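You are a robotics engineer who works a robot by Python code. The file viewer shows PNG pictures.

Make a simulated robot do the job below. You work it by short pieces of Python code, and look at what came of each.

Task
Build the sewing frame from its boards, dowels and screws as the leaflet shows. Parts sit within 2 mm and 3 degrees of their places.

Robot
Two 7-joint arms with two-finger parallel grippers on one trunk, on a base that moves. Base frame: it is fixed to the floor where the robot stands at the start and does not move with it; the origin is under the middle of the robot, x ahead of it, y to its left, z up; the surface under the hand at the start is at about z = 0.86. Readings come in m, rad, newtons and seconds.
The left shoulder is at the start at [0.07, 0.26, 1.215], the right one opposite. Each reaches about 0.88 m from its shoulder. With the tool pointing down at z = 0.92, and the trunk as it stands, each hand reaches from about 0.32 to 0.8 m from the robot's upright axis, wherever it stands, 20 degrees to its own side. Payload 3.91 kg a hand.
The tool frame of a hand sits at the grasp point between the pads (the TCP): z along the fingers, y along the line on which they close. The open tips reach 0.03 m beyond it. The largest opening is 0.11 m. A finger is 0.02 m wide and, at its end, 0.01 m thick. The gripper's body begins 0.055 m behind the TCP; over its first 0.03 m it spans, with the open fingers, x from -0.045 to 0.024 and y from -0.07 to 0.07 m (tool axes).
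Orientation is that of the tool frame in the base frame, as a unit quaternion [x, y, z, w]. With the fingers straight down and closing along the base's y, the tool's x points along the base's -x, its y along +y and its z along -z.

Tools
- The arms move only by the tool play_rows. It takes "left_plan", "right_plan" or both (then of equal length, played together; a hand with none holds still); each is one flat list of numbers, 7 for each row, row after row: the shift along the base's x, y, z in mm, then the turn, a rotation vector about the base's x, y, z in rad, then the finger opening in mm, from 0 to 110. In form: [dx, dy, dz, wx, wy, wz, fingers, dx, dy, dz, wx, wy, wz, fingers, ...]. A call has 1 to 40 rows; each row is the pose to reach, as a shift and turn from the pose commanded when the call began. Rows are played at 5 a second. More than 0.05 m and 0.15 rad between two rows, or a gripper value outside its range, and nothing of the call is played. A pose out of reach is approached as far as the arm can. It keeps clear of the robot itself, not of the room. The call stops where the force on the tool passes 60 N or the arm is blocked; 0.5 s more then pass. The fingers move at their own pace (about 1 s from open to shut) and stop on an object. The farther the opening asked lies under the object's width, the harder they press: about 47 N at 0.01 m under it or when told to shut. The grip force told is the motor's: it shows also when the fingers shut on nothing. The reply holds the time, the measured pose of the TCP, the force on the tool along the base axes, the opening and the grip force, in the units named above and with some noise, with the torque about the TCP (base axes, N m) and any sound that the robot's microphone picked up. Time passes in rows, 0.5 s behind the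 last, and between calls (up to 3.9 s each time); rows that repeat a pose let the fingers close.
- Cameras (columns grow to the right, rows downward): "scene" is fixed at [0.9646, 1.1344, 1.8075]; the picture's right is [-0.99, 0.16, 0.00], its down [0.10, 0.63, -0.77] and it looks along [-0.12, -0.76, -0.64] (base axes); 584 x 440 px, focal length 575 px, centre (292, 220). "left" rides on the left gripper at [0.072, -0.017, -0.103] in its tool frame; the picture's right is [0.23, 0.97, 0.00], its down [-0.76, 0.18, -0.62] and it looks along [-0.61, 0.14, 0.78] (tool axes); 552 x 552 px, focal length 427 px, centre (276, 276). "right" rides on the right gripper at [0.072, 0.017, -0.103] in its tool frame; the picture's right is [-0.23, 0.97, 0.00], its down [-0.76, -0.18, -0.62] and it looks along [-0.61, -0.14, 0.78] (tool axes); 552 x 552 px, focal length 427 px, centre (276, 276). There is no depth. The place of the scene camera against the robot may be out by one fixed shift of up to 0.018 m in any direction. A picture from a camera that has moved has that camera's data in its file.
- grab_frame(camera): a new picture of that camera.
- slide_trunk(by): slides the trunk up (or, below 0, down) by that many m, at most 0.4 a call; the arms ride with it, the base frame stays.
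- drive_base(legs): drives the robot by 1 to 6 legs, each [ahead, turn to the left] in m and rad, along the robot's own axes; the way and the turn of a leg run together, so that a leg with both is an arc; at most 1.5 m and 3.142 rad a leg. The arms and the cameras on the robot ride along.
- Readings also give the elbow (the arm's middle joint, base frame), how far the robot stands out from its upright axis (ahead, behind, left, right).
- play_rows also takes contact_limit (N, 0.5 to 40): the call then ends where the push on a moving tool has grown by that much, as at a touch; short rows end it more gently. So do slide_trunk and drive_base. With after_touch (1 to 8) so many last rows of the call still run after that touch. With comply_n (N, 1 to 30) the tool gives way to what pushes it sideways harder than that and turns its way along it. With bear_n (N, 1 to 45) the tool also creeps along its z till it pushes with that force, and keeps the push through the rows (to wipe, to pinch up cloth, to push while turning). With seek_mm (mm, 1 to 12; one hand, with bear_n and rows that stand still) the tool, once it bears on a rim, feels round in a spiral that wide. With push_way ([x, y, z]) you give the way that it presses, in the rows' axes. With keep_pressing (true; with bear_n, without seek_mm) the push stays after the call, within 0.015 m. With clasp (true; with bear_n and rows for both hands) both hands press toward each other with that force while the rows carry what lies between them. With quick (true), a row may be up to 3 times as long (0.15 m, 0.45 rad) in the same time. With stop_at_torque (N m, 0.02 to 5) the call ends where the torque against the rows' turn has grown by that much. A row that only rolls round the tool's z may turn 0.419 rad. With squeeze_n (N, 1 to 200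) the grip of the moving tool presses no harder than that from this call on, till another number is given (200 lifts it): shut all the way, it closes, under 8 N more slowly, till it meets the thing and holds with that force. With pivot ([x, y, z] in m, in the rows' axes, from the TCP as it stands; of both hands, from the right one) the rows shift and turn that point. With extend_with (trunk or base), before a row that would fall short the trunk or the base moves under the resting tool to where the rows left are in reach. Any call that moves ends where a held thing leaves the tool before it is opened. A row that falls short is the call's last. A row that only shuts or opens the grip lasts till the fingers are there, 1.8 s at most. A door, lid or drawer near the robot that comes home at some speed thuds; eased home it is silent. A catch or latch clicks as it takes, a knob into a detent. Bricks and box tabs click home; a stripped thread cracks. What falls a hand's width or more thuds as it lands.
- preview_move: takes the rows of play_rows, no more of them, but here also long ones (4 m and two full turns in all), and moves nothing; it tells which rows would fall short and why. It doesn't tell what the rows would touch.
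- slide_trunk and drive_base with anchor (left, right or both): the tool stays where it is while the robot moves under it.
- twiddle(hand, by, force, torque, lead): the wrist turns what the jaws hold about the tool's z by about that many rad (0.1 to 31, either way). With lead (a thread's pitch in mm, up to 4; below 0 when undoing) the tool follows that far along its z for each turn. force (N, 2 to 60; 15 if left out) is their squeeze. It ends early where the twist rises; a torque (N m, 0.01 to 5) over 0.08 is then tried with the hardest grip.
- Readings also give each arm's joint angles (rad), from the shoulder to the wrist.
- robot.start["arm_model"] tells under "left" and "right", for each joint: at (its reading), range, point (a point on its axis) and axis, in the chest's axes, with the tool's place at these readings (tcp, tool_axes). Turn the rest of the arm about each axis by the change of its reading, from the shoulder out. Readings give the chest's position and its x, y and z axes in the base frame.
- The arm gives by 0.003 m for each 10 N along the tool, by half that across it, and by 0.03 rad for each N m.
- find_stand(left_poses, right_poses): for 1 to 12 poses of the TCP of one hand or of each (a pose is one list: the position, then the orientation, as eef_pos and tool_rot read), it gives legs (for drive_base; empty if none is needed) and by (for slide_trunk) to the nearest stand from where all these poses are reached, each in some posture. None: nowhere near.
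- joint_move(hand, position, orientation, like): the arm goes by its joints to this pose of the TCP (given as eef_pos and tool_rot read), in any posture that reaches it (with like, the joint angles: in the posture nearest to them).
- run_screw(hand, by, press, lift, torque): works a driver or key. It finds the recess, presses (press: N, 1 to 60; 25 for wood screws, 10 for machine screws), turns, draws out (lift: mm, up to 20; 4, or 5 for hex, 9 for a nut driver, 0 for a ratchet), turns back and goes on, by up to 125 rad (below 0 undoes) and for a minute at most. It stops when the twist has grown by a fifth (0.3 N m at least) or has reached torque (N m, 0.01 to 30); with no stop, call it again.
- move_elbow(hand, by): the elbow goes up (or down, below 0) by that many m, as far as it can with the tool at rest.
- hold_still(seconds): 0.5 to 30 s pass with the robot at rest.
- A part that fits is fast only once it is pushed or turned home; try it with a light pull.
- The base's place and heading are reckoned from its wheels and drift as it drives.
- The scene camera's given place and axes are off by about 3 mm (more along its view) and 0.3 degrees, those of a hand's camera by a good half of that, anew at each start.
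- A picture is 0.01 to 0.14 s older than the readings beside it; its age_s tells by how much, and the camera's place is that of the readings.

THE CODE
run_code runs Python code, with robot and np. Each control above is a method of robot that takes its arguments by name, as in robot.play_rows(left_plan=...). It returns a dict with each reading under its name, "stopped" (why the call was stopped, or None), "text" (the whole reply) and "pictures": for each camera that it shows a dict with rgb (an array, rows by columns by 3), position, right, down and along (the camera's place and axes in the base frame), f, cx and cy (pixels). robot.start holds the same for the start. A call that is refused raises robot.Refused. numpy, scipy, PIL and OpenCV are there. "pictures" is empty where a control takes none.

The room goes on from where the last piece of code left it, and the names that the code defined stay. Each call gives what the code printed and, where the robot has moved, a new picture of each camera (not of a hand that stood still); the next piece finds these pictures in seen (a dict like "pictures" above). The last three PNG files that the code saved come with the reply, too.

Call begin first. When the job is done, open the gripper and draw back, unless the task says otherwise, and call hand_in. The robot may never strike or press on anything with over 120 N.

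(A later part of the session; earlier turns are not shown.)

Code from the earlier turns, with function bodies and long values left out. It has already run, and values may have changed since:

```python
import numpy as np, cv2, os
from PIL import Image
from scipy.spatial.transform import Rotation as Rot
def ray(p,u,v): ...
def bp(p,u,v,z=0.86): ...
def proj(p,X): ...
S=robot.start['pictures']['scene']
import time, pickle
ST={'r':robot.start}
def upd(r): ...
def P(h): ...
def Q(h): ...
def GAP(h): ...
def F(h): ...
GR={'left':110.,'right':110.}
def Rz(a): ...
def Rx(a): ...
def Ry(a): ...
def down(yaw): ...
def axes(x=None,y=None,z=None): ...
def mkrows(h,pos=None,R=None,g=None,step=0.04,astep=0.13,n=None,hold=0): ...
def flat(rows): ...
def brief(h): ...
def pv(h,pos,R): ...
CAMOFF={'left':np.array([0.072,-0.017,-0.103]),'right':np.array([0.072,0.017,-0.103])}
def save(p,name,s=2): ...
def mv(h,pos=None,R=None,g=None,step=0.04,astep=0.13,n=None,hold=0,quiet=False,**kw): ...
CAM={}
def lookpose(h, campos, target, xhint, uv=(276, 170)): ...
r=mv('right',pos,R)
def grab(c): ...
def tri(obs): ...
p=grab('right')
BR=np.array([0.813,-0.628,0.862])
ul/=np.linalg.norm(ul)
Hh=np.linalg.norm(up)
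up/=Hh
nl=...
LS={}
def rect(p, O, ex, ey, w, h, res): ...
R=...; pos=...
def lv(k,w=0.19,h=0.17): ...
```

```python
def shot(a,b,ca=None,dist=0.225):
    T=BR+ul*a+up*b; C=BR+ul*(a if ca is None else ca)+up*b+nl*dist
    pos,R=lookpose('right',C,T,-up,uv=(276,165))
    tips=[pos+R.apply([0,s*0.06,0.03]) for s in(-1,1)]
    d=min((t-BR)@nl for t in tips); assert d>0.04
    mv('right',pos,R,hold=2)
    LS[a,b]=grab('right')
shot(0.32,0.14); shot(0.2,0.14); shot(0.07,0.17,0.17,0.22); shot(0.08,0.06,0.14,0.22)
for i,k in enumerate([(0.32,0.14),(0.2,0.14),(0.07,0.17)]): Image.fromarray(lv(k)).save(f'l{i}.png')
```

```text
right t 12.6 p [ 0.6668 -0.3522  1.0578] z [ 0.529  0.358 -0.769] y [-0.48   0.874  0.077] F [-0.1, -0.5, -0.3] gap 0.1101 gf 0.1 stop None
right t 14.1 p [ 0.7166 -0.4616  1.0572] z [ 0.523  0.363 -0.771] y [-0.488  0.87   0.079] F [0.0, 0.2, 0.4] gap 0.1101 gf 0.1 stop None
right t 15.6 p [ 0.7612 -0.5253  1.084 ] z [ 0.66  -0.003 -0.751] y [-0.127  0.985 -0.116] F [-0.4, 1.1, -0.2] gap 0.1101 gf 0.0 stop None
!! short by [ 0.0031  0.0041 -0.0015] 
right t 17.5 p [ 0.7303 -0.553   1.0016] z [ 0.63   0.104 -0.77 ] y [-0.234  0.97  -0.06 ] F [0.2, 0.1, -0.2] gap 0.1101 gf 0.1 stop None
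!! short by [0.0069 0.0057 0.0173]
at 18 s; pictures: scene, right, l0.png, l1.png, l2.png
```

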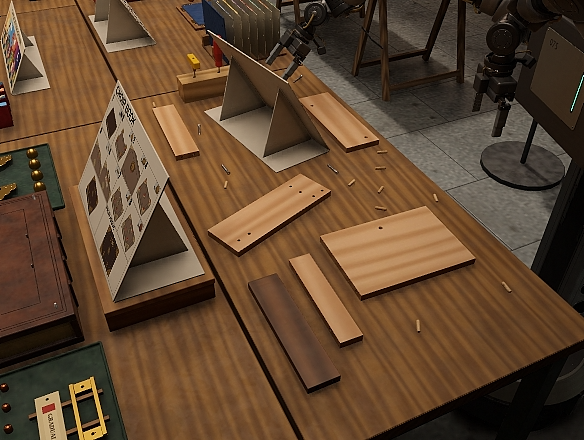

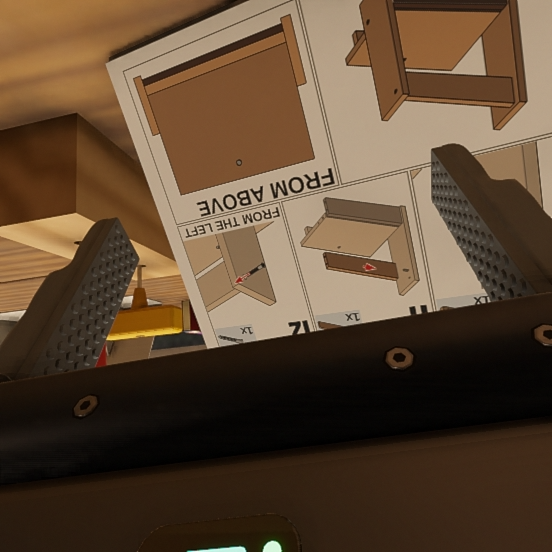

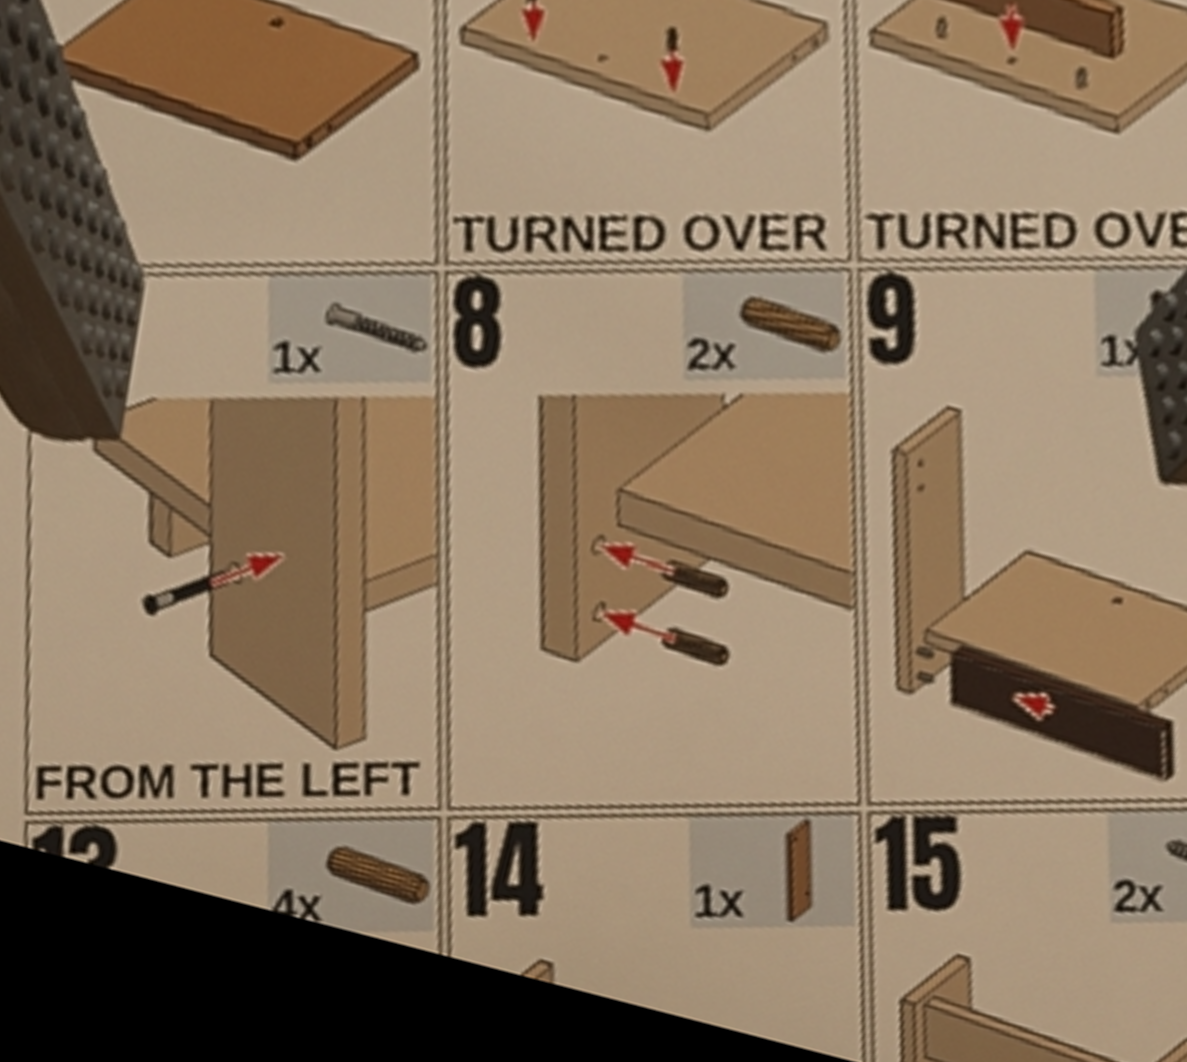

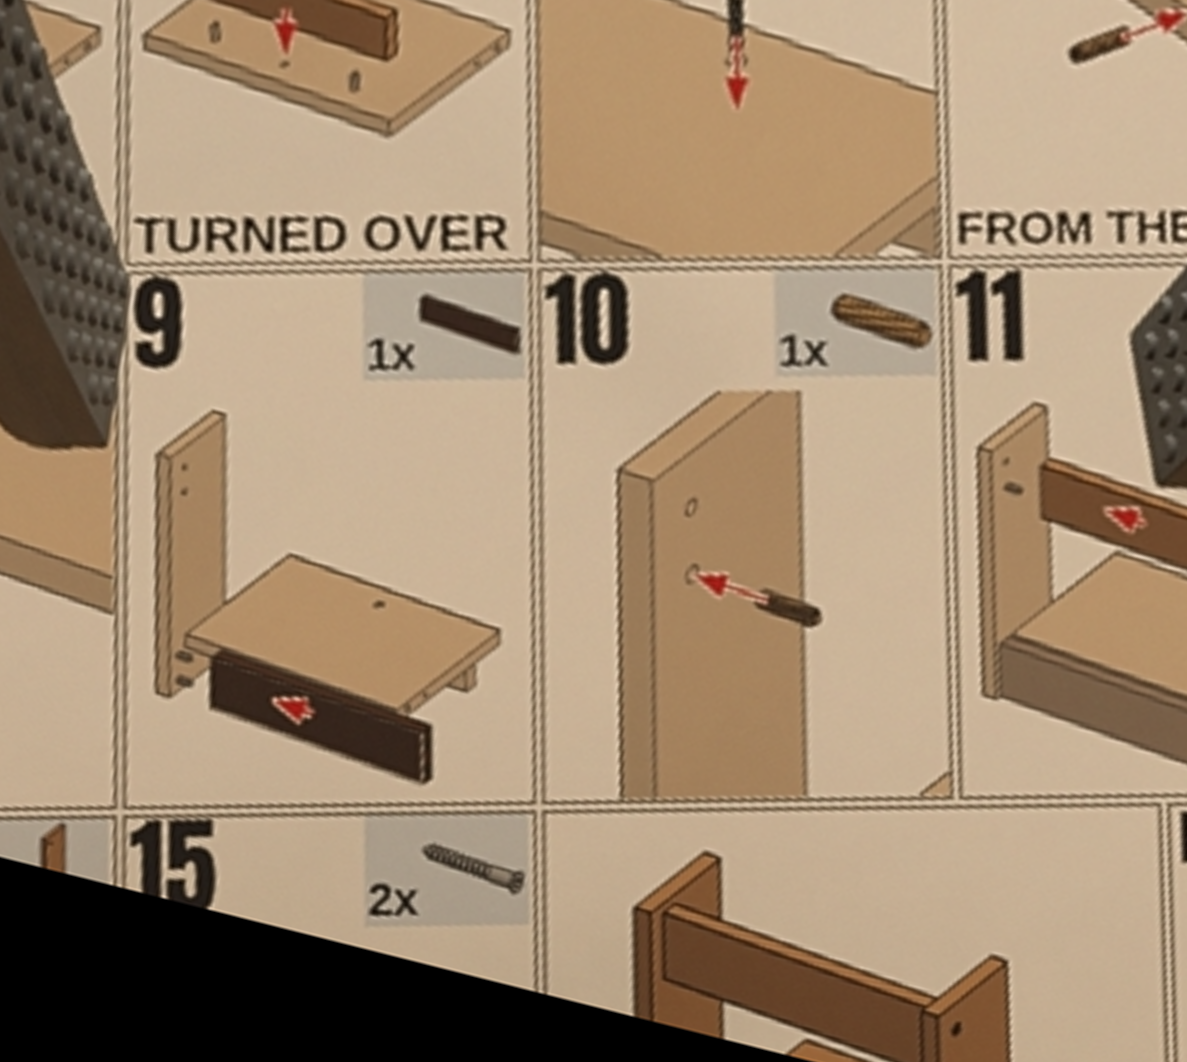

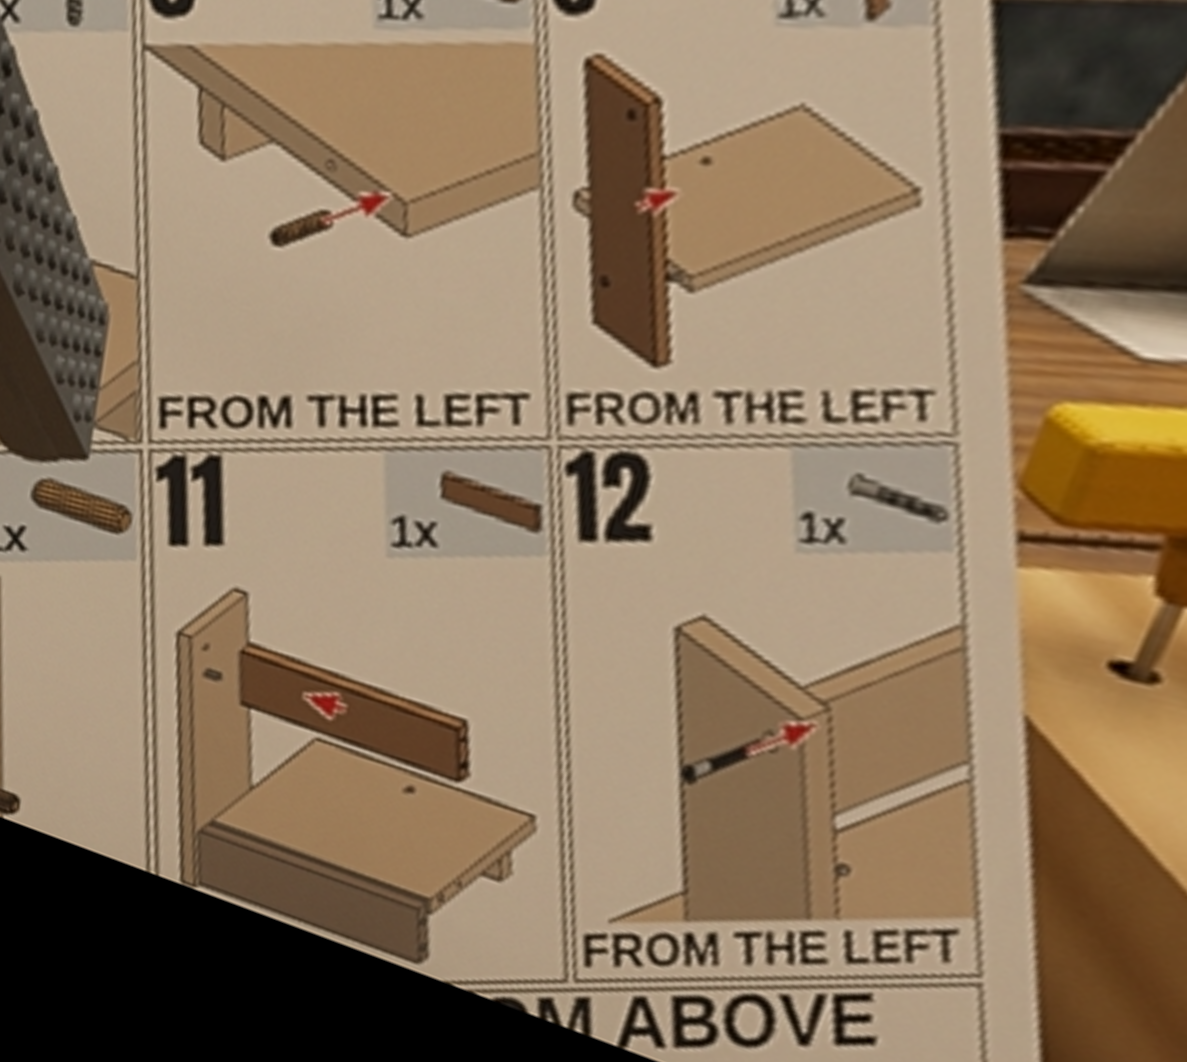

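```python
for i,k in enumerate([(0.33,0.08),(0.2,0.08),(0.08,0.06)]): Image.fromarray(lv(k)).save(f'l{i}.png')
```

```text
at 18 s; pictures: l0.png, l1.png, l2.png
```

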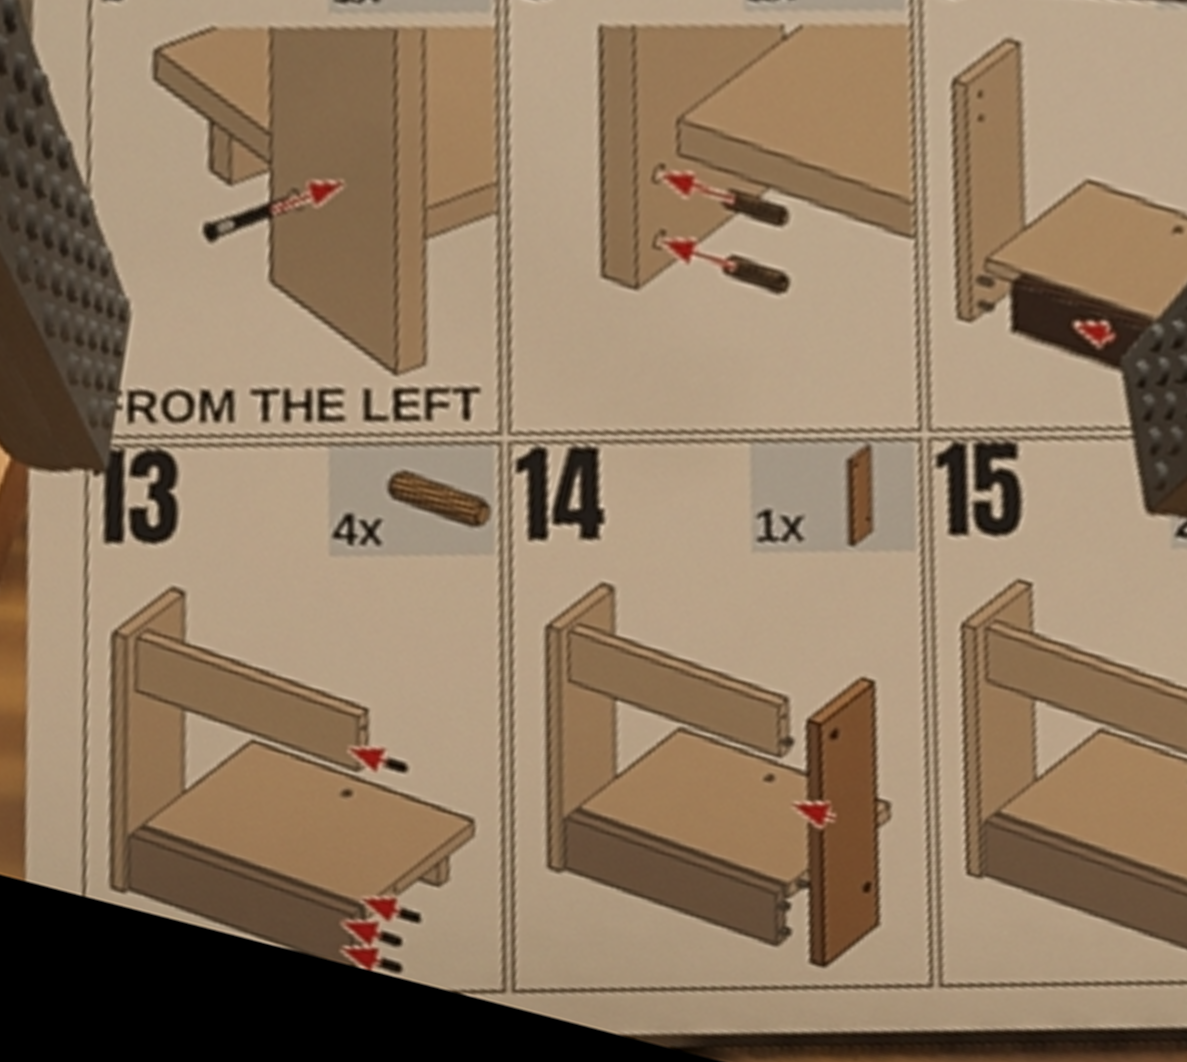

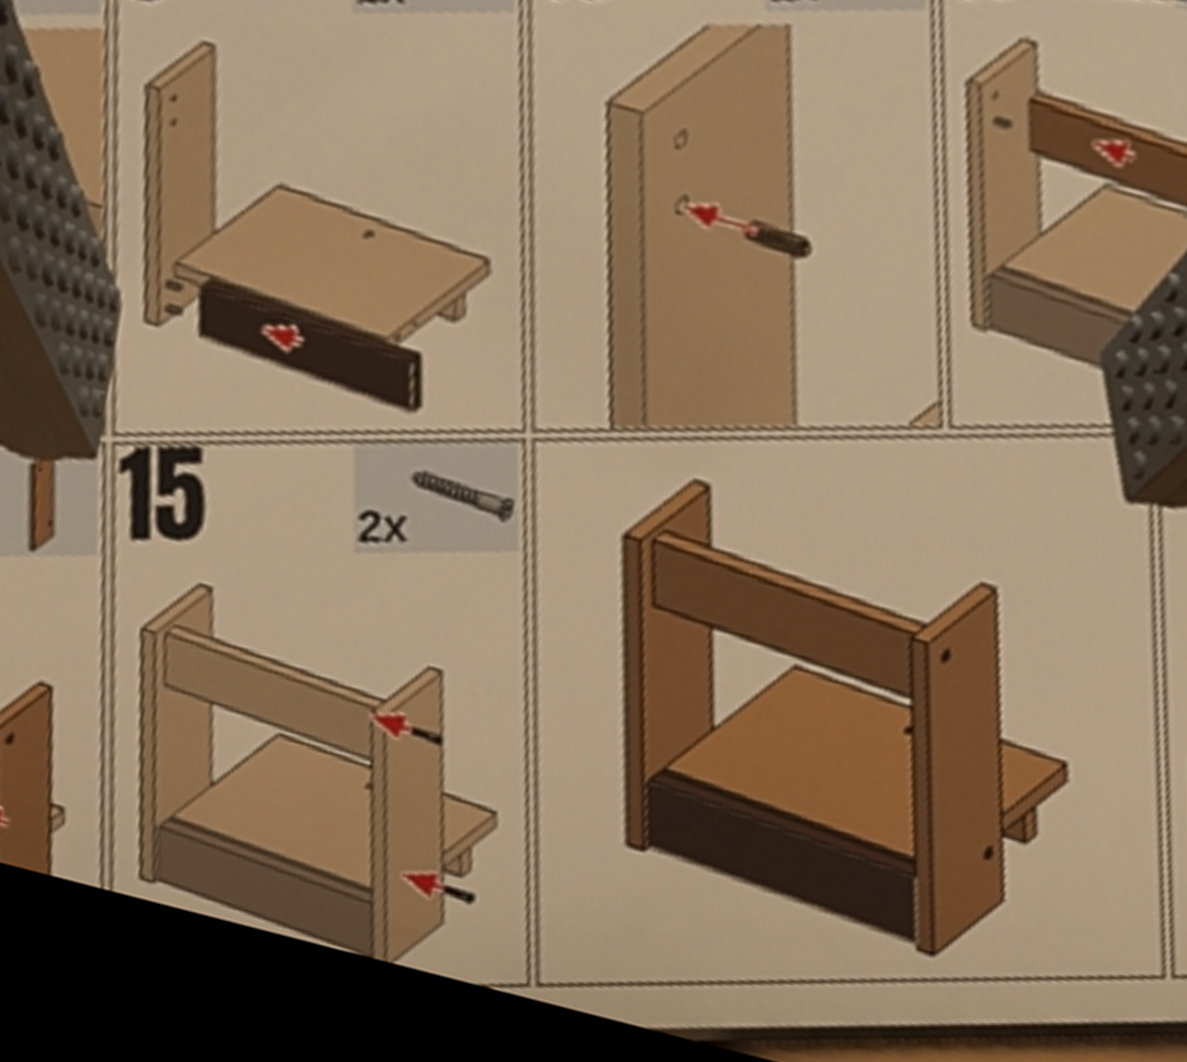

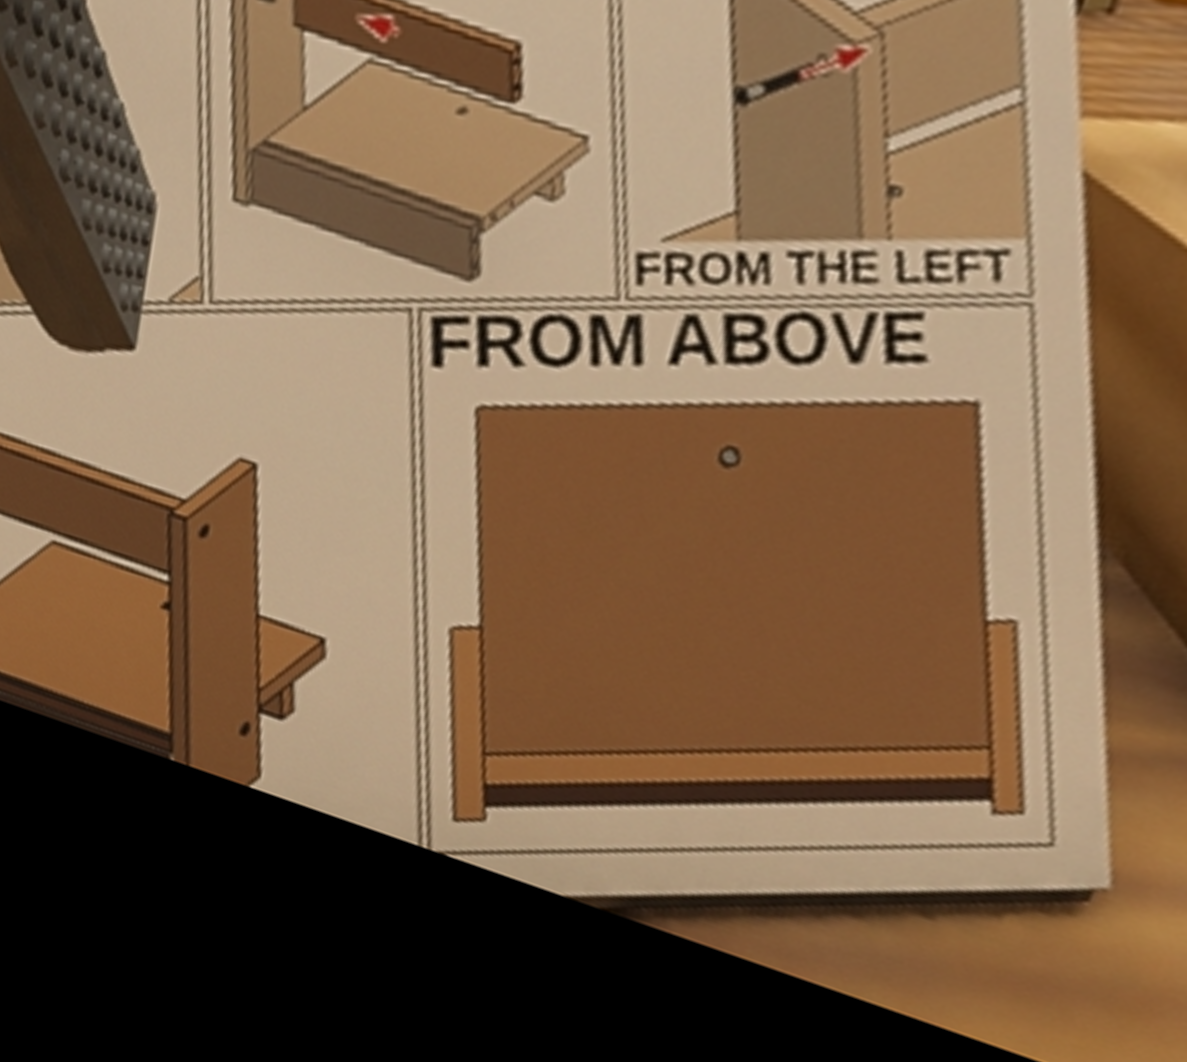

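```python
pickle.dump(LS,open('leaflet.pkl','wb'))
upd(robot.hold_still(seconds=0.5))
CMD={h:(P(h),Q(h)) for h in('left','right')}
def sync(h=None):
    for k in (('left','right') if h is None else (h,)): CMD[k]=(P(k),Q(k))
def mkrows(h,pos=None,R=None,g=None,step=0.04,astep=0.13,n=None,hold=0,ease=True):
    p0,R0=CMD[h]
    dp=np.zeros(3) if pos is None else np.array(pos,float)-p0
    w=np.zeros(3) if R is None else (R*R0.inv()).as_rotvec()
    if n is None: n=max(1,int(np.ceil(np.linalg.norm(dp)/step)),int(np.ceil(np.linalg.norm(w)/astep)))
    g=GR[h] if g is None else g
    fr=[i/n for i in range(1,n+1)]
    if ease and n>=2: fr=[0.4/n]+fr[:-1]+[1-0.3/n,1.]
    rows=[list(dp*1000*f)+list(w*f)+[g] for f in fr]
    return rows+[rows[-1]]*hold
def mv(h,pos=None,R=None,g=None,step=0.04,astep=0.13,n=None,hold=1,quiet=False,ease=True,**kw):
    rows=mkrows(h,pos,R,g,step,astep,n,hold,ease)
    assert len(rows)<=40,len(rows)
    r=upd(robot.play_rows(**{h+'_plan':flat(rows)},**kw))
    if g is not None: GR[h]=g
    tp=CMD[h][0] if pos is None else np.array(pos,float); tR=CMD[h][1] if R is None else R
    e=np.linalg.norm(P(h)-tp); ea=(Q(h)*tR.inv()).magnitude()
    bad=bool(r['stopped']) or e>0.012 or ea>0.08 or 'short' in r['text']
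    if bad or 'bear_n' in kw or 'comply_n' in kw: sync(h)
    else: CMD[h]=(tp,tR)
    if not quiet or bad: brief(h)
    if bad and 'contact_limit' not in kw: print('!! off by',(P(h)-tp).round(4),round(ea,3),extra(r))
    elif extra(r) and not quiet: print(extra(r))
    return r
def extra(r):
    return ' | '.join(l for l in r['text'].split('\n') if not l.startswith(('t:','left_','right_','trunk travel','robot x','stands out','chest')))
TH=np.radians(15.7); TD=np.array([np.cos(TH),np.sin(TH),0]); TS=np.array([-np.sin(TH),np.cos(TH),0]); EZ=np.array([0,0,1.])
def T(d,s,z): return TD*d+TS*s+EZ*z
def toT(p): p=np.array(p); return np.stack([p@TD,p@TS,p[...,2]],-1)
def tdown(yaw=0): return down(15.7+yaw)
mv('right',P('right')+nl*0.15)
mv('right',T(0.42,-0.4,1.18),tdown(0))
print(P('right')-CMD['right'][0]); upd(robot.hold_still(seconds=1)); print(P('right')-CMD['right'][0],(Q('right')*CMD['right'][1].inv()).as_rotvec())
```

```text
right t 20.5 p [ 0.6102 -0.6091  1.0718] z [ 0.63   0.104 -0.77 ] y [-0.234  0.97  -0.06 ] F [-0.7, 0.1, -0.7] gap 0.1101 gf 0.1 stop None
right joints allow a turn about the tool's z of: [1.222, -5.411]
right t 23.5 p [ 0.515  -0.2816  1.1757] z [ 0.023  0.009 -1.   ] y [-0.274  0.962  0.003] F [-0.8, 0.0, 0.5] gap 0.1101 gf 0.1 stop None
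!! off by [ 0.0024 -0.0102 -0.0043] 0.025 right hand out of reach, approached as far as the arm can: row 12 (row 12: joint 2, 5 at its end (1 is at the shoulder); short by 0.011 m and 0.017 rad) | right joints allow a turn about the tool's z of: [0.524, -5.236]
[0. 0. 0.]
[-0.0001 -0.0003 -0.0001] [ 0.      0.     -0.0023]
at 24 s; pictures: scene, right
```

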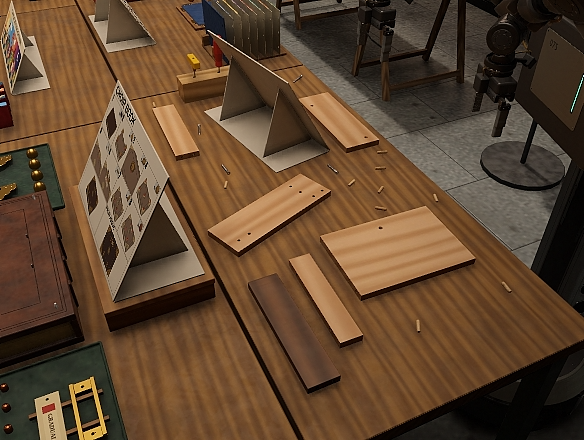

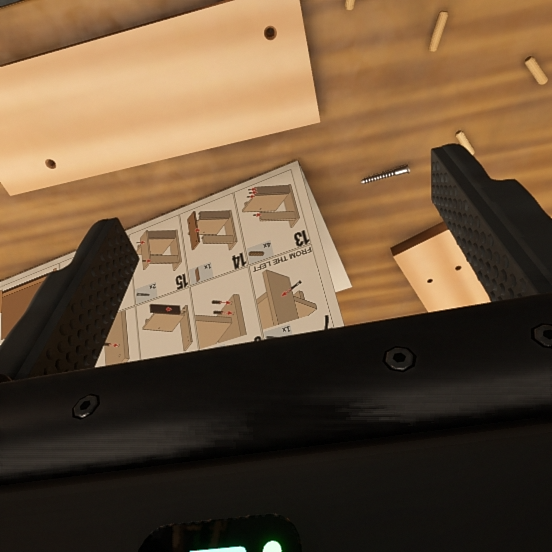

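```python
AM=robot.start['arm_model']
def rodr(a,t):
    K=np.array([[0,-a[2],a[1]],[a[2],0,-a[0]],[-a[1],a[0],0]]); return np.eye(3)+np.sin(t)*K+(1-np.cos(t))*K@K
KM={h:dict(at=np.array(AM[h]['at']),pt=np.array(AM[h]['point']),ax=np.array([np.array(a)/np.linalg.norm(a) for a in AM[h]['axis']]),tcp=np.array(AM[h]['tcp']),R=Rot.from_matrix(np.array(AM[h]['tool_axes']).T).as_matrix(),lo=np.array(AM[h]['range'])[:,0],hi=np.array(AM[h]['range'])[:,1]) for h in AM}
def chest(): return np.array(ST['r']['chest position']),np.array(ST['r']['chest axes']).T
def fk(h,q,ch=None):
    k=KM[h]; c,C=chest() if ch is None else ch
    R=C.copy(); t=c.copy(); pts=[];axs=[]
    for i in range(7):
        pts.append(R@k['pt'][i]+t); axs.append(R@k['ax'][i])
        Ri=rodr(k['ax'][i],q[i]-k['at'][i]); t=t+R@(k['pt'][i]-Ri@k['pt'][i]); R=R@Ri
    return R@k['tcp']+t,R@k['R'],np.array(pts),np.array(axs)
def JA(h): return np.array(ST['r'][h+'_joint angles'])
def ik(h,pos,R,q0,ch=None,it=60,center=0.05,m=0.03):
    k=KM[h]; q=np.array(q0,float); Rm=R.as_matrix(); mid=(k['lo']+k['hi'])/2; half=(k['hi']-k['lo'])/2
    for i in range(it):
        p,Rr,pts,axs=fk(h,q,ch)
        e=np.r_[pos-p,0.3*Rot.from_matrix(Rm@Rr.T).as_rotvec()]
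        J=np.vstack([np.cross(axs,p-pts).T,0.3*axs.T])
        free=np.ones(7)
        for _ in range(2):
            Jf=J*free; Ji=Jf.T@np.linalg.inv(Jf@Jf.T+1e-4*np.eye(6))
            dq=Ji@e
            if i<it-8: 
                g=-center*((q-mid)/half)**5*6*free; dq+=(np.eye(7)-Ji@Jf)@g
            blk=((q<=k['lo']+m+1e-6)&(dq<0))|((q>=k['hi']-m-1e-6)&(dq>0))
            if not blk.any(): break
            free=free*(~blk)
        n=np.abs(dq).max()
        if n>0.3: dq*=0.3/n
        q=np.clip(q+dq,k['lo']+m,k['hi']-m)
        if n<2e-4: break
    p,Rr,_,_=fk(h,q,ch)
    err=np.linalg.norm(pos-p)+0.3*Rot.from_matrix(Rm@Rr.T).magnitude()
    return q,err
def marg(h,q): return float(np.minimum(q-KM[h]['lo'],KM[h]['hi']-q).min())
def iks(h,pos,R,ch=None,n=25,seed=0):
    rg=np.random.default_rng(seed); out=[]
    for i in range(n):
        q0=JA(h) if i==0 else rg.uniform(KM[h]['lo'],KM[h]['hi'])
        q,e=ik(h,pos,R,q0,ch)
        if e<0.002 and all(np.abs(q-o).max()>0.4 for o in out): out.append(q)
    return out
for h in('left','right'):
    p,R_,pts,_=fk(h,JA(h)); print(h,p-P(h),(Rot.from_matrix(R_)*Q(h).inv()).as_rotvec(),JA(h)); print(pts)
    t0=time.time()
    for q in iks(h,T(0.55,0.1 if h=='left' else -0.2,0.92),tdown(0)): print(q.round(2),round(marg(h,q),2),fk(h,q)[2][3])
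    print(time.time()-t0)
```

```text
left [-0.0016 -0.0009 -0.0008] [-0.0006  0.0003  0.0006] [ 2.403  0.065 -1.796  2.272 -0.876  0.52  -2.41 ]
[[0.0687 0.187  1.2139]
 [0.0687 0.2593 1.2138]
 [0.145  0.2667 1.2976]
 [0.3294 0.2538 1.4898]
 [0.2858 0.0537 1.3765]
 [0.3144 0.0279 1.3092]
 [0.3144 0.0279 1.2542]]
1.5850598812103271
right [-0.001  -0.0017 -0.0006] [-0.0008 -0.0018  0.0025] [-0.827  2.56   1.127  1.735 -1.459  0.579  2.347]
[[ 0.0687 -0.1886  1.2139]
 [ 0.0687 -0.261   1.2139]
 [ 0.1386 -0.3233  1.2781]
 [ 0.3217 -0.4454  1.4286]
 [ 0.4707 -0.2649  1.4291]
 [ 0.5092 -0.2853  1.365 ]
 [ 0.5105 -0.2848  1.31  ]]
[ 1.67 -0.01 -1.91  1.18 -1.29  0.22  2.5 ] 0.18 [ 0.446  -0.2297  1.2415]
1.0023446083068848
at 24 s; pictures: none, as the robot has not moved
```

```python
def ik(h,pos,R,q0,ch=None,it=80,center=0.02,m=0.03):
    k=KM[h]; q=np.clip(np.array(q0,float),k['lo']+m,k['hi']-m); Rm=R.as_matrix(); mid=(k['lo']+k['hi'])/2; half=(k['hi']-k['lo'])/2
    ch=chest() if ch is None else ch
    for i in range(it):
        p,Rr,pts,axs=fk(h,q,ch)
        e=np.r_[pos-p,0.3*cv2.Rodrigues(Rm@Rr.T)[0].ravel()]
        en=np.linalg.norm(e)
        J=np.vstack([np.cross(axs,p-pts).T,0.3*axs.T])
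        free=np.ones(7)
        for _ in range(3):
            Jf=J*free; Ji=Jf.T@np.linalg.inv(Jf@Jf.T+(1e-6+0.1*en**2)*np.eye(6))
            dq=Ji@e
            if i<it-10 and en<0.02: 
                g=-center*((q-mid)/half)**5*10*free/half; dq+=(np.eye(7)-Ji@Jf)@g
            blk=((q<=k['lo']+m+1e-6)&(dq<0))|((q>=k['hi']-m-1e-6)&(dq>0))
            if not blk.any(): break
            free=free*(~blk)
        n=np.abs(dq).max()
        if n>0.4: dq*=0.4/n
        q=np.clip(q+dq,k['lo']+m,k['hi']-m)
        if n<5e-4: break
    p,Rr,_,_=fk(h,q,ch)
    err=np.linalg.norm(pos-p)+0.3*np.linalg.norm(cv2.Rodrigues(Rm@Rr.T)[0])
    return q,err
for h in('left','right'):
    t0=time.time(); tg=T(0.55,0.1 if h=='left' else -0.2,0.92)
    for q in iks(h,tg,tdown(0)): print(q.round(2),round(marg(h,q),2),fk(h,q)[2][3])
    print(time.time()-t0)
    pv(h,tg,tdown(0))
```

```text
0.4710416793823242
left hand would fall short: row 11 (row 11: joint 3, 7 at its end (1 is at the shoulder); short by 0.007 m and 0.0 rad; the last pose is in reach with the trunk moved by -0.05 m; with extend_with the robot looks for a place from which the rows are in reach)
[ 1.72 -0.02 -2.02  1.22 -1.2   0.29  2.55] 0.27 [ 0.4443 -0.2257  1.2566]
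0.5768544673919678
right hand would fall short: row 2, 3, 4, 5, 6, 7, 8, 9, 10, 11 (row 2: joint 2, 5 at its end (1 is at the shoulder); short by 0.024 m and 0.017 rad; another posture of the arm reaches the last pose; with extend_with the robot looks for a place from which the rows are in reach)
at 24 s; pictures: scene
```

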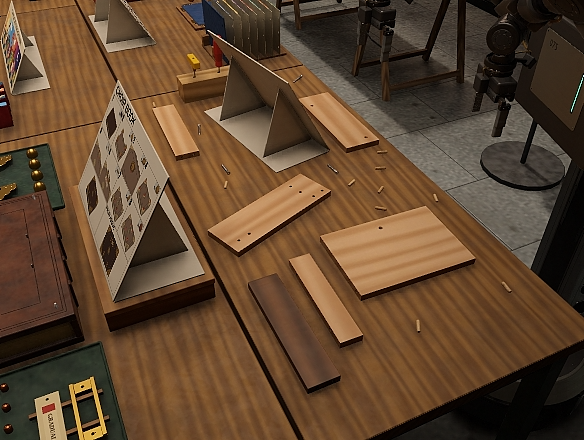

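```python
def chat(d=0,s=0,z=1.2158,yaw=15.7): return (T(d,s,z),Rz(yaw).as_matrix())
for h in('left','right'):
    sg=1 if h=='left' else -1
    for tg in [T(0.45,0.15*sg,0.92),T(0.6,0.0,0.92),T(0.55,0.15*sg,1.25),T(0.8,0.2*sg,0.92)]:
        print(h,toT(tg))
        for q in iks(h,tg,tdown(180),chat(),n=40): print('  ',q.round(2),round(marg(h,q),2),toT(fk(h,q,chat())[2][3]))
```

```text
left [0.45 0.15 0.92]
   [ 1.83  0.33 -2.09  2.03 -1.08  0.04  0.08] 0.39 [0.4281 0.3571 1.2956]
left [0.6  0.   0.92]
   [ 1.72 -0.18 -2.12  1.   -1.14  0.43 -0.34] 0.22 [0.4356 0.1664 1.255 ]
left [0.55 0.15 1.25]
   [ 2.49  0.1  -2.33  1.4  -1.16  1.   -0.43] 0.23 [0.3152 0.2761 1.5051]
left [0.8  0.2  0.92]
right [ 0.45 -0.15  0.92]
   [ 1.82  0.33 -2.08  2.03 -1.09  0.04  0.08] 0.38 [ 0.4283 -0.358   1.2935]
right [0.6  0.   0.92]
   [ 1.72 -0.18 -2.12  1.   -1.14  0.43 -0.34] 0.22 [ 0.4356 -0.1662  1.255 ]
right [ 0.55 -0.15  1.25]
   [ 2.49  0.1  -2.33  1.39 -1.16  1.01 -0.43] 0.23 [ 0.3152 -0.2758  1.5051]
right [ 0.8  -0.2   0.92]
at 24 s; pictures: none, as the robot has not moved
```

```python
r=upd(robot.drive_base(legs=[[0,float(TH)]])); print(r['robot x, y, heading'],r['stopped'],extra(r)); sync()
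def jm(h,pos,R,like=None,quiet=False):
    if like is None:
        q,e=ik(h,np.array(pos),R,[1.9,0.3,-2.1,1.7,-1.1,0.3,0.0])
        if e<0.003: like=q
    kw={} if like is None else dict(like=[float(x) for x in like])
    r=upd(robot.joint_move(hand=h,position=[float(x) for x in pos],orientation=[float(x) for x in R.as_quat()],**kw))
    if np.linalg.norm(P(h)-pos)<0.008 and not r['stopped']: CMD[h]=(np.array(pos,float),R)
    else: sync(h)
    if not quiet: brief(h); print(JA(h),extra(r))
    return r
jm('left',T(0.45,0.2,1.2),tdown(180))
jm('right',T(0.42,-0.25,1.25),tdown(180))
```

```text
[0.0009, -0.0017, 0.29] None 
left t 29.4 p [0.3798 0.3141 1.1984] z [ 0.    -0.002 -1.   ] y [ 0.275 -0.961  0.002] F [0.3, 0.6, 0.5] gap 0.1099 gf 0.1 stop None
[ 2.491  0.435 -2.065  1.958 -1.204  0.737 -0.126] 
Traceback (most recent call last):
  File "code14", line 14, in <module>
    jm('right',T(0.42,-0.25,1.25),tdown(180))
    ~~^^^^^^^^^^^^^^^^^^^^^^^^^^^^^^^^^^^^^^^
  File "code14", line 8, in jm
    r=upd(robot.joint_move(hand=h,position=[float(x) for x in pos],orientation=[float(x) for x in R.as_quat()],**kw))
          ~~~~~~~~~~~~~~~~^^^^^^^^^^^^^^^^^^^^^^^^^^^^^^^^^^^^^^^^^^^^^^^^^^^^^^^^^^^^^^^^^^^^^^^^^^^^^^^^^^^^^^^^^^
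Refused: it found no way there; nothing moved
at 29 s; pictures: scene, right, left
```

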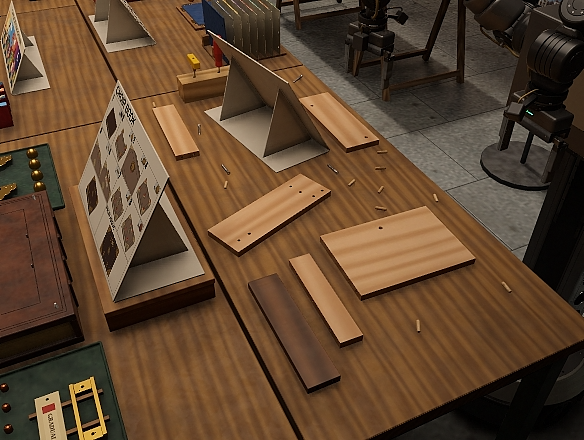

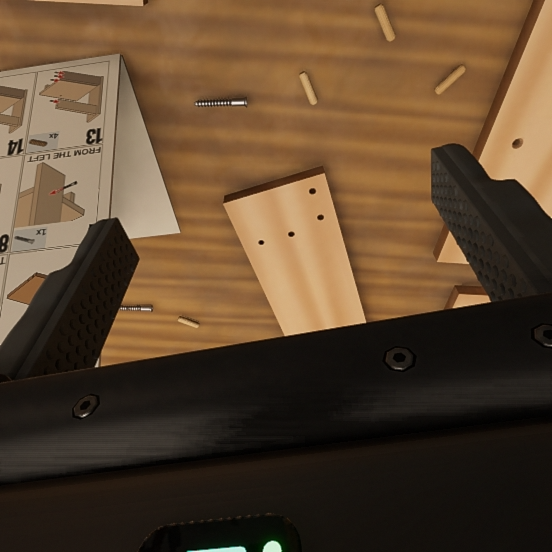

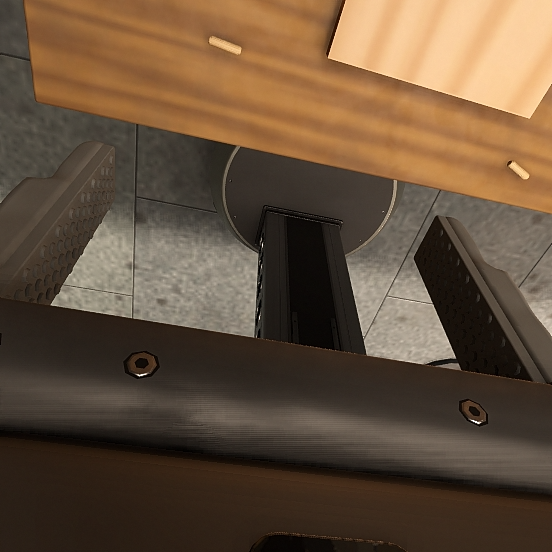

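```python
r=upd(robot.slide_trunk(by=0.18)); sync(); print(r['chest position'],extra(r))
h='right'
qa=JA(h); print(qa)
qb=np.array([-0.6,1.9,0.75,1.6,-1.1,0.3,0.8]); qc=np.array([1.9,1.2,-1.8,1.6,-1.1,0.3,0.3])
qd,e=ik(h,T(0.42,-0.25,1.3),tdown(180),[1.9,0.3,-2.1,1.7,-1.1,0.3,0.0]); print(qd,e)
for a,b in[(qa,qb),(qb,qc),(qc,qd)]:
    for f in np.linspace(0,1,5):
        p,R_,pts,_=fk(h,a+(b-a)*f); print(toT(p).round(2),toT(R_[:,2]).round(2),toT(pts[3]).round(2))
    print()
```

```text
[0.0008, 0.0008, 1.395] 
[-0.827  2.56   1.126  1.738 -1.456  0.579  2.353]
[ 2.3909  0.6407 -2.0864  2.2338 -1.1876  0.5107 -0.0377] 1.6998885378843984e-07
[ 0.52 -0.28  1.36] [ 0.02  0.01 -1.  ] [ 0.33 -0.44  1.61]
[ 0.54 -0.34  1.36] [ 0.14  0.09 -0.99] [ 0.29 -0.49  1.6 ]
[ 0.55 -0.41  1.35] [ 0.27  0.15 -0.95] [ 0.25 -0.54  1.57]
[ 0.55 -0.48  1.34] [ 0.39  0.18 -0.9 ] [ 0.22 -0.58  1.54]
[ 0.55 -0.55  1.31] [ 0.5   0.19 -0.85] [ 0.18 -0.61  1.5 ]

[ 0.55 -0.55  1.31] [ 0.5   0.19 -0.85] [ 0.18 -0.61  1.5 ]
[ 0.48 -0.62  1.27] [ 0.54  0.19 -0.82] [ 0.11 -0.63  1.46]
[ 0.49 -0.59  1.21] [ 0.52  0.33 -0.79] [ 0.11 -0.64  1.39]
[ 0.53 -0.5   1.19] [ 0.44  0.45 -0.78] [ 0.18 -0.62  1.38]
[ 0.57 -0.46  1.24] [ 0.38  0.37 -0.85] [ 0.24 -0.6   1.44]

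[ 0.57 -0.46  1.24] [ 0.38  0.37 -0.85] [ 0.24 -0.6   1.44]
[ 0.56 -0.36  1.27] [ 0.26  0.4  -0.88] [ 0.27 -0.57  1.48]
[ 0.52 -0.29  1.29] [ 0.15  0.34 -0.93] [ 0.29 -0.54  1.52]
[ 0.47 -0.26  1.29] [ 0.05  0.2  -0.98] [ 0.31 -0.5   1.57]
[ 0.42 -0.25  1.3 ] [-0. -0. -1.] [ 0.3  -0.46  1.62]
at 32 s; pictures: scene, right, left
```

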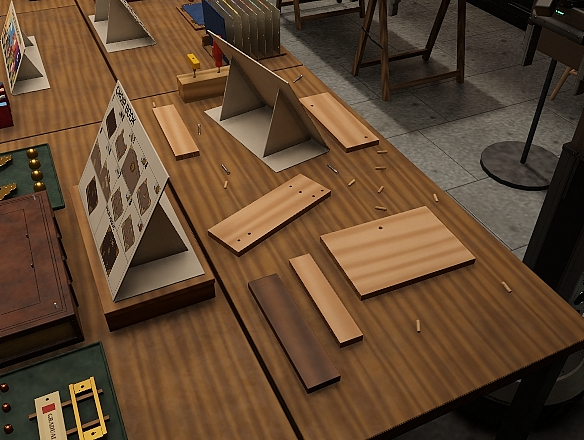

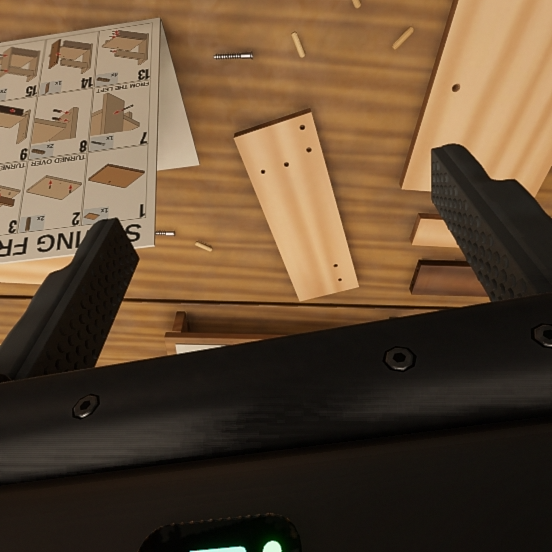

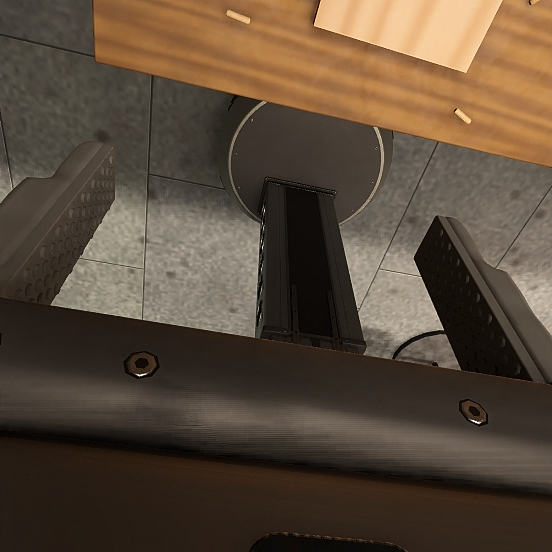

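```python
qb=np.array([-0.6,1.9,0.75,2.0,-1.0,0.3,0.8]); qc=np.array([2.2,1.2,-1.9,2.0,-1.0,0.3,0.3])
for a,b in[(qa,qb),(qb,qc),(qc,qd)]:
    for f in np.linspace(0,1,4):
        p,R_,pts,_=fk(h,a+(b-a)*f); print(toT(p).round(2),end=' ')
    print()
def jq(h,q,quiet=False):
    p,R_,_,_=fk(h,q); return jm(h,p,Rot.from_matrix(R_),q,quiet)
for q in(qb,qc,qd): jq('right',q)
```

```text
[ 0.52 -0.28  1.36] [ 0.52 -0.34  1.34] [ 0.51 -0.39  1.31] [ 0.5  -0.42  1.28] 
[ 0.5  -0.42  1.28] [ 0.46 -0.48  1.27] [ 0.5  -0.4   1.27] [ 0.53 -0.34  1.32] 
[ 0.53 -0.34  1.32] [ 0.49 -0.29  1.32] [ 0.46 -0.26  1.31] [ 0.42 -0.25  1.3 ] 
right t 34.4 p [ 0.5911 -0.2673  1.283 ] z [ 0.27   0.442 -0.855] y [-0.9   -0.2   -0.387] F [0.3, 0.7, -0.7] gap 0.1101 gf 0.0 stop None
[-0.607  1.897  0.759  1.997 -1.002  0.304  0.796] 
right t 40.1 p [ 0.5973 -0.1898  1.3257] z [ 0.27   0.577 -0.771] y [-0.487 -0.609 -0.627] F [0.3, -0.2, -0.5] gap 0.1101 gf 0.0 stop None
[ 2.171  1.206 -1.855  1.997 -1.021  0.304  0.295] 
right t 41.9 p [ 0.472  -0.1282  1.2991] z [ 0.004 -0.001 -1.   ] y [ 0.269 -0.963  0.003] F [0.4, -0.3, -1.5] gap 0.1101 gf 0.1 stop None
[ 2.416  0.63  -2.124  2.238 -1.155  0.508 -0.035]
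at 42 s; pictures: scene, right
```

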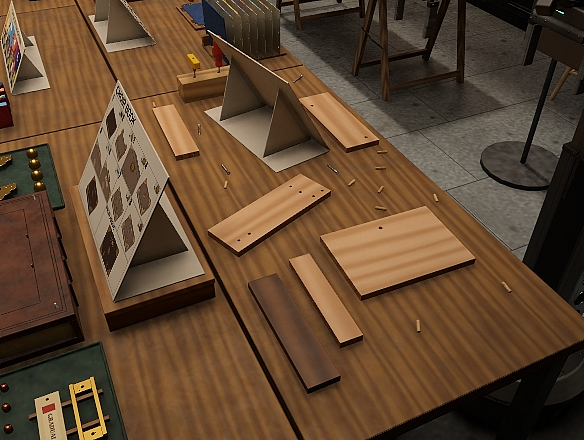

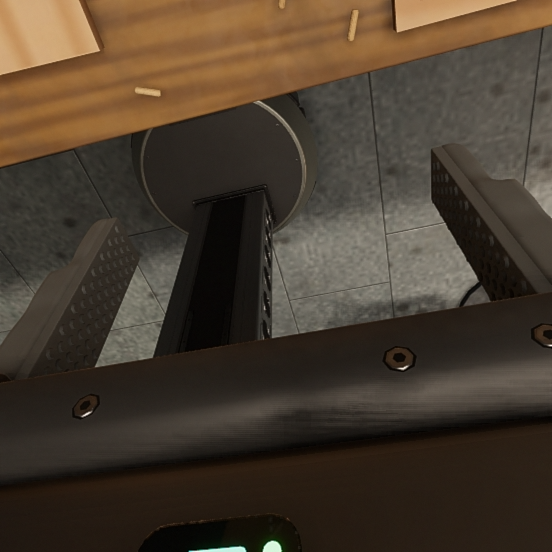

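```python
def tl(az=0,pitch=90,roll=0):
    a=Rz(az).apply(TD); p=np.radians(pitch)
    return axes(z=np.cos(p)*a-np.sin(p)*EZ,x=np.sin(p)*a+np.cos(p)*EZ)*Rz(roll)
PIC=[]
def grab(c):
    r=robot.grab_frame(camera=c); p=dict(r['pictures'][c]); p['cam']=c
    if c!='scene' and c+'_eef_pos' in r:
        p['tp']=np.array(r[c+'_eef_pos']); p['tq']=np.array(r[c+'_tool_rot'])
    elif c!='scene': p['tp']=P(c); p['tq']=Q(c).as_quat()
    PIC.append(p); p['id']=len(PIC)-1
    return p
def topv(p,d0,d1,s0,s1,z,res=0.0005):
    # top view: up is +d, left is +s
    return rect(p,T(d1,s1,z),-TS,-TD,s1-s0,d1-d0,res)
mv('left',T(0.66,0.1,1.25),tl(0,58))
mv('right',T(0.66,-0.25,1.25),tl(0,58))
a=grab('left'); b=grab('right'); print(robot.grab_frame(camera='left').keys())
```

```text
left t 44.3 p [0.6084 0.2758 1.2489] z [ 0.51   0.148 -0.848] y [ 0.271 -0.962 -0.005] F [-1.1, -0.2, -0.5] gap 0.1099 gf 0.0 stop None
left joints allow a turn about the tool's z of: [2.967, -3.316]
right t 46.4 p [ 0.7044 -0.0612  1.2498] z [ 0.51   0.146 -0.848] y [ 0.271 -0.963 -0.003] F [-0.2, -0.8, 1.2] gap 0.1101 gf 0.1 stop None
right joints allow a turn about the tool's z of: [3.491, -2.618]
dict_keys(['stopped', 'text', 'taken', 'pictures'])
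at 46 s; pictures: scene, right, left
```

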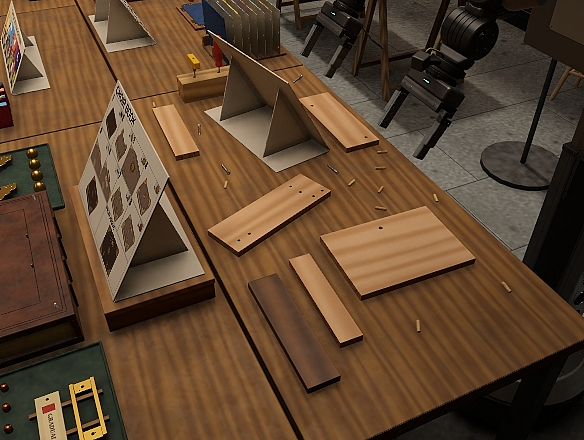

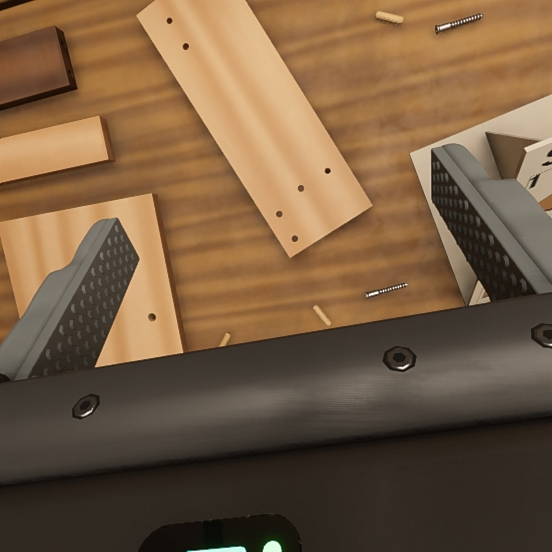

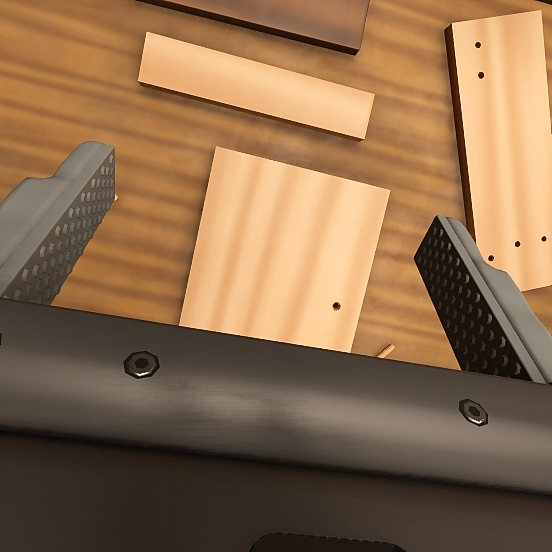

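```python
def lookat(h,tg,R,dist,uv=(276,170)):
    dc=np.array([(uv[0]-276)/427,(uv[1]-276)/427,1.]); dt=CAM[h]@dc; dt/=np.linalg.norm(dt)
    return np.array(tg)-R.apply(dt)*dist-R.apply(CAMOFF[h])
def blob(p,u,v,r=8,iters=2):
    g=p['rgb'].astype(float)@[0.5,0.4,0.1]
    for _ in range(iters):
        x0,y0=int(round(u-0.5)),int(round(v-0.5))
        if x0-r<0 or y0-r<0 or x0+r>=g.shape[1] or y0+r>=g.shape[0]: return None
        w=g[y0-r:y0+r+1,x0-r:x0+r+1]; bg=np.median(np.r_[w[0],w[-1],w[:,0],w[:,-1]])
        m=np.clip((0.88*bg-w)/(0.25*bg),0,1)
        n,lab=cv2.connectedComponents((m>0).astype(np.uint8))
        if n<2: return None
        k=1+np.argmax([m[lab==i].sum() for i in range(1,n)]); m=m*(lab==k)
        yy,xx=np.mgrid[-r:r+1,-r:r+1]; s=m.sum()
        u=x0+0.5+(m*xx).sum()/s; v=y0+0.5+(m*yy).sum()/s
    return np.array([u,v,s])
HA=[tri([(b,*blob(b,*ub)[:2]),(a,*blob(a,*ua)[:2])]) for ub,ua in [((279,214),(491,258)),((301,188),(517,244)),((328,171),(544,239)),((169,21),(478,45)),((186,46),(481,75))]]
for x in HA: print(toT(x[0]),x[1])
H4=np.array([bp(b,*blob(b,*u)[:2],0.878) for u in[(295,239),(279,214),(301,188),(328,171)]]); print(toT(H4))
C4=H4.mean(0)
def reach(h,pos,R):
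    q,e=ik(h,pos,R,JA(h)); return e<0.002
views=[(0,65,0,0.22,(276,170)),(0,65,0,0.2,(276,70)),(0,80,0,0.2,(276,250)),(0,85,50,0.21,(276,170)),(0,88,100,0.21,(276,170)),(0,88,140,0.24,(200,100)),(0,88,70,0.33,(350,80)),(0,45,0,0.3,(276,240)),(0,88,-50,0.21,(276,170)),(0,88,-100,0.21,(276,170)),(0,88,-140,0.24,(330,100)),(0,88,-70,0.33,(130,80))]
for h in('left','right'):
    print(h,[(reach(h,lookat(h,C4,tl(az,pt,ro),d,uv),tl(az,pt,ro)),toT(lookat(h,C4,tl(az,pt,ro),d,uv)).round(2).tolist()) for az,pt,ro,d,uv in views])
```

```text
Traceback (most recent call last):
  File "code18", line 18, in <module>
    HA=[tri([(b,*blob(b,*ub)[:2]),(a,*blob(a,*ua)[:2])]) for ub,ua in [((279,214),(491,258)),((301,188),(517,244)),((328,171),(544,239)),((169,21),(478,45)),((186,46),(481,75))]]
                                      ~~~~~~~~~~~^^^^
TypeError: 'NoneType' object is not subscriptable
at 46 s; pictures: none, as the robot has not moved
```

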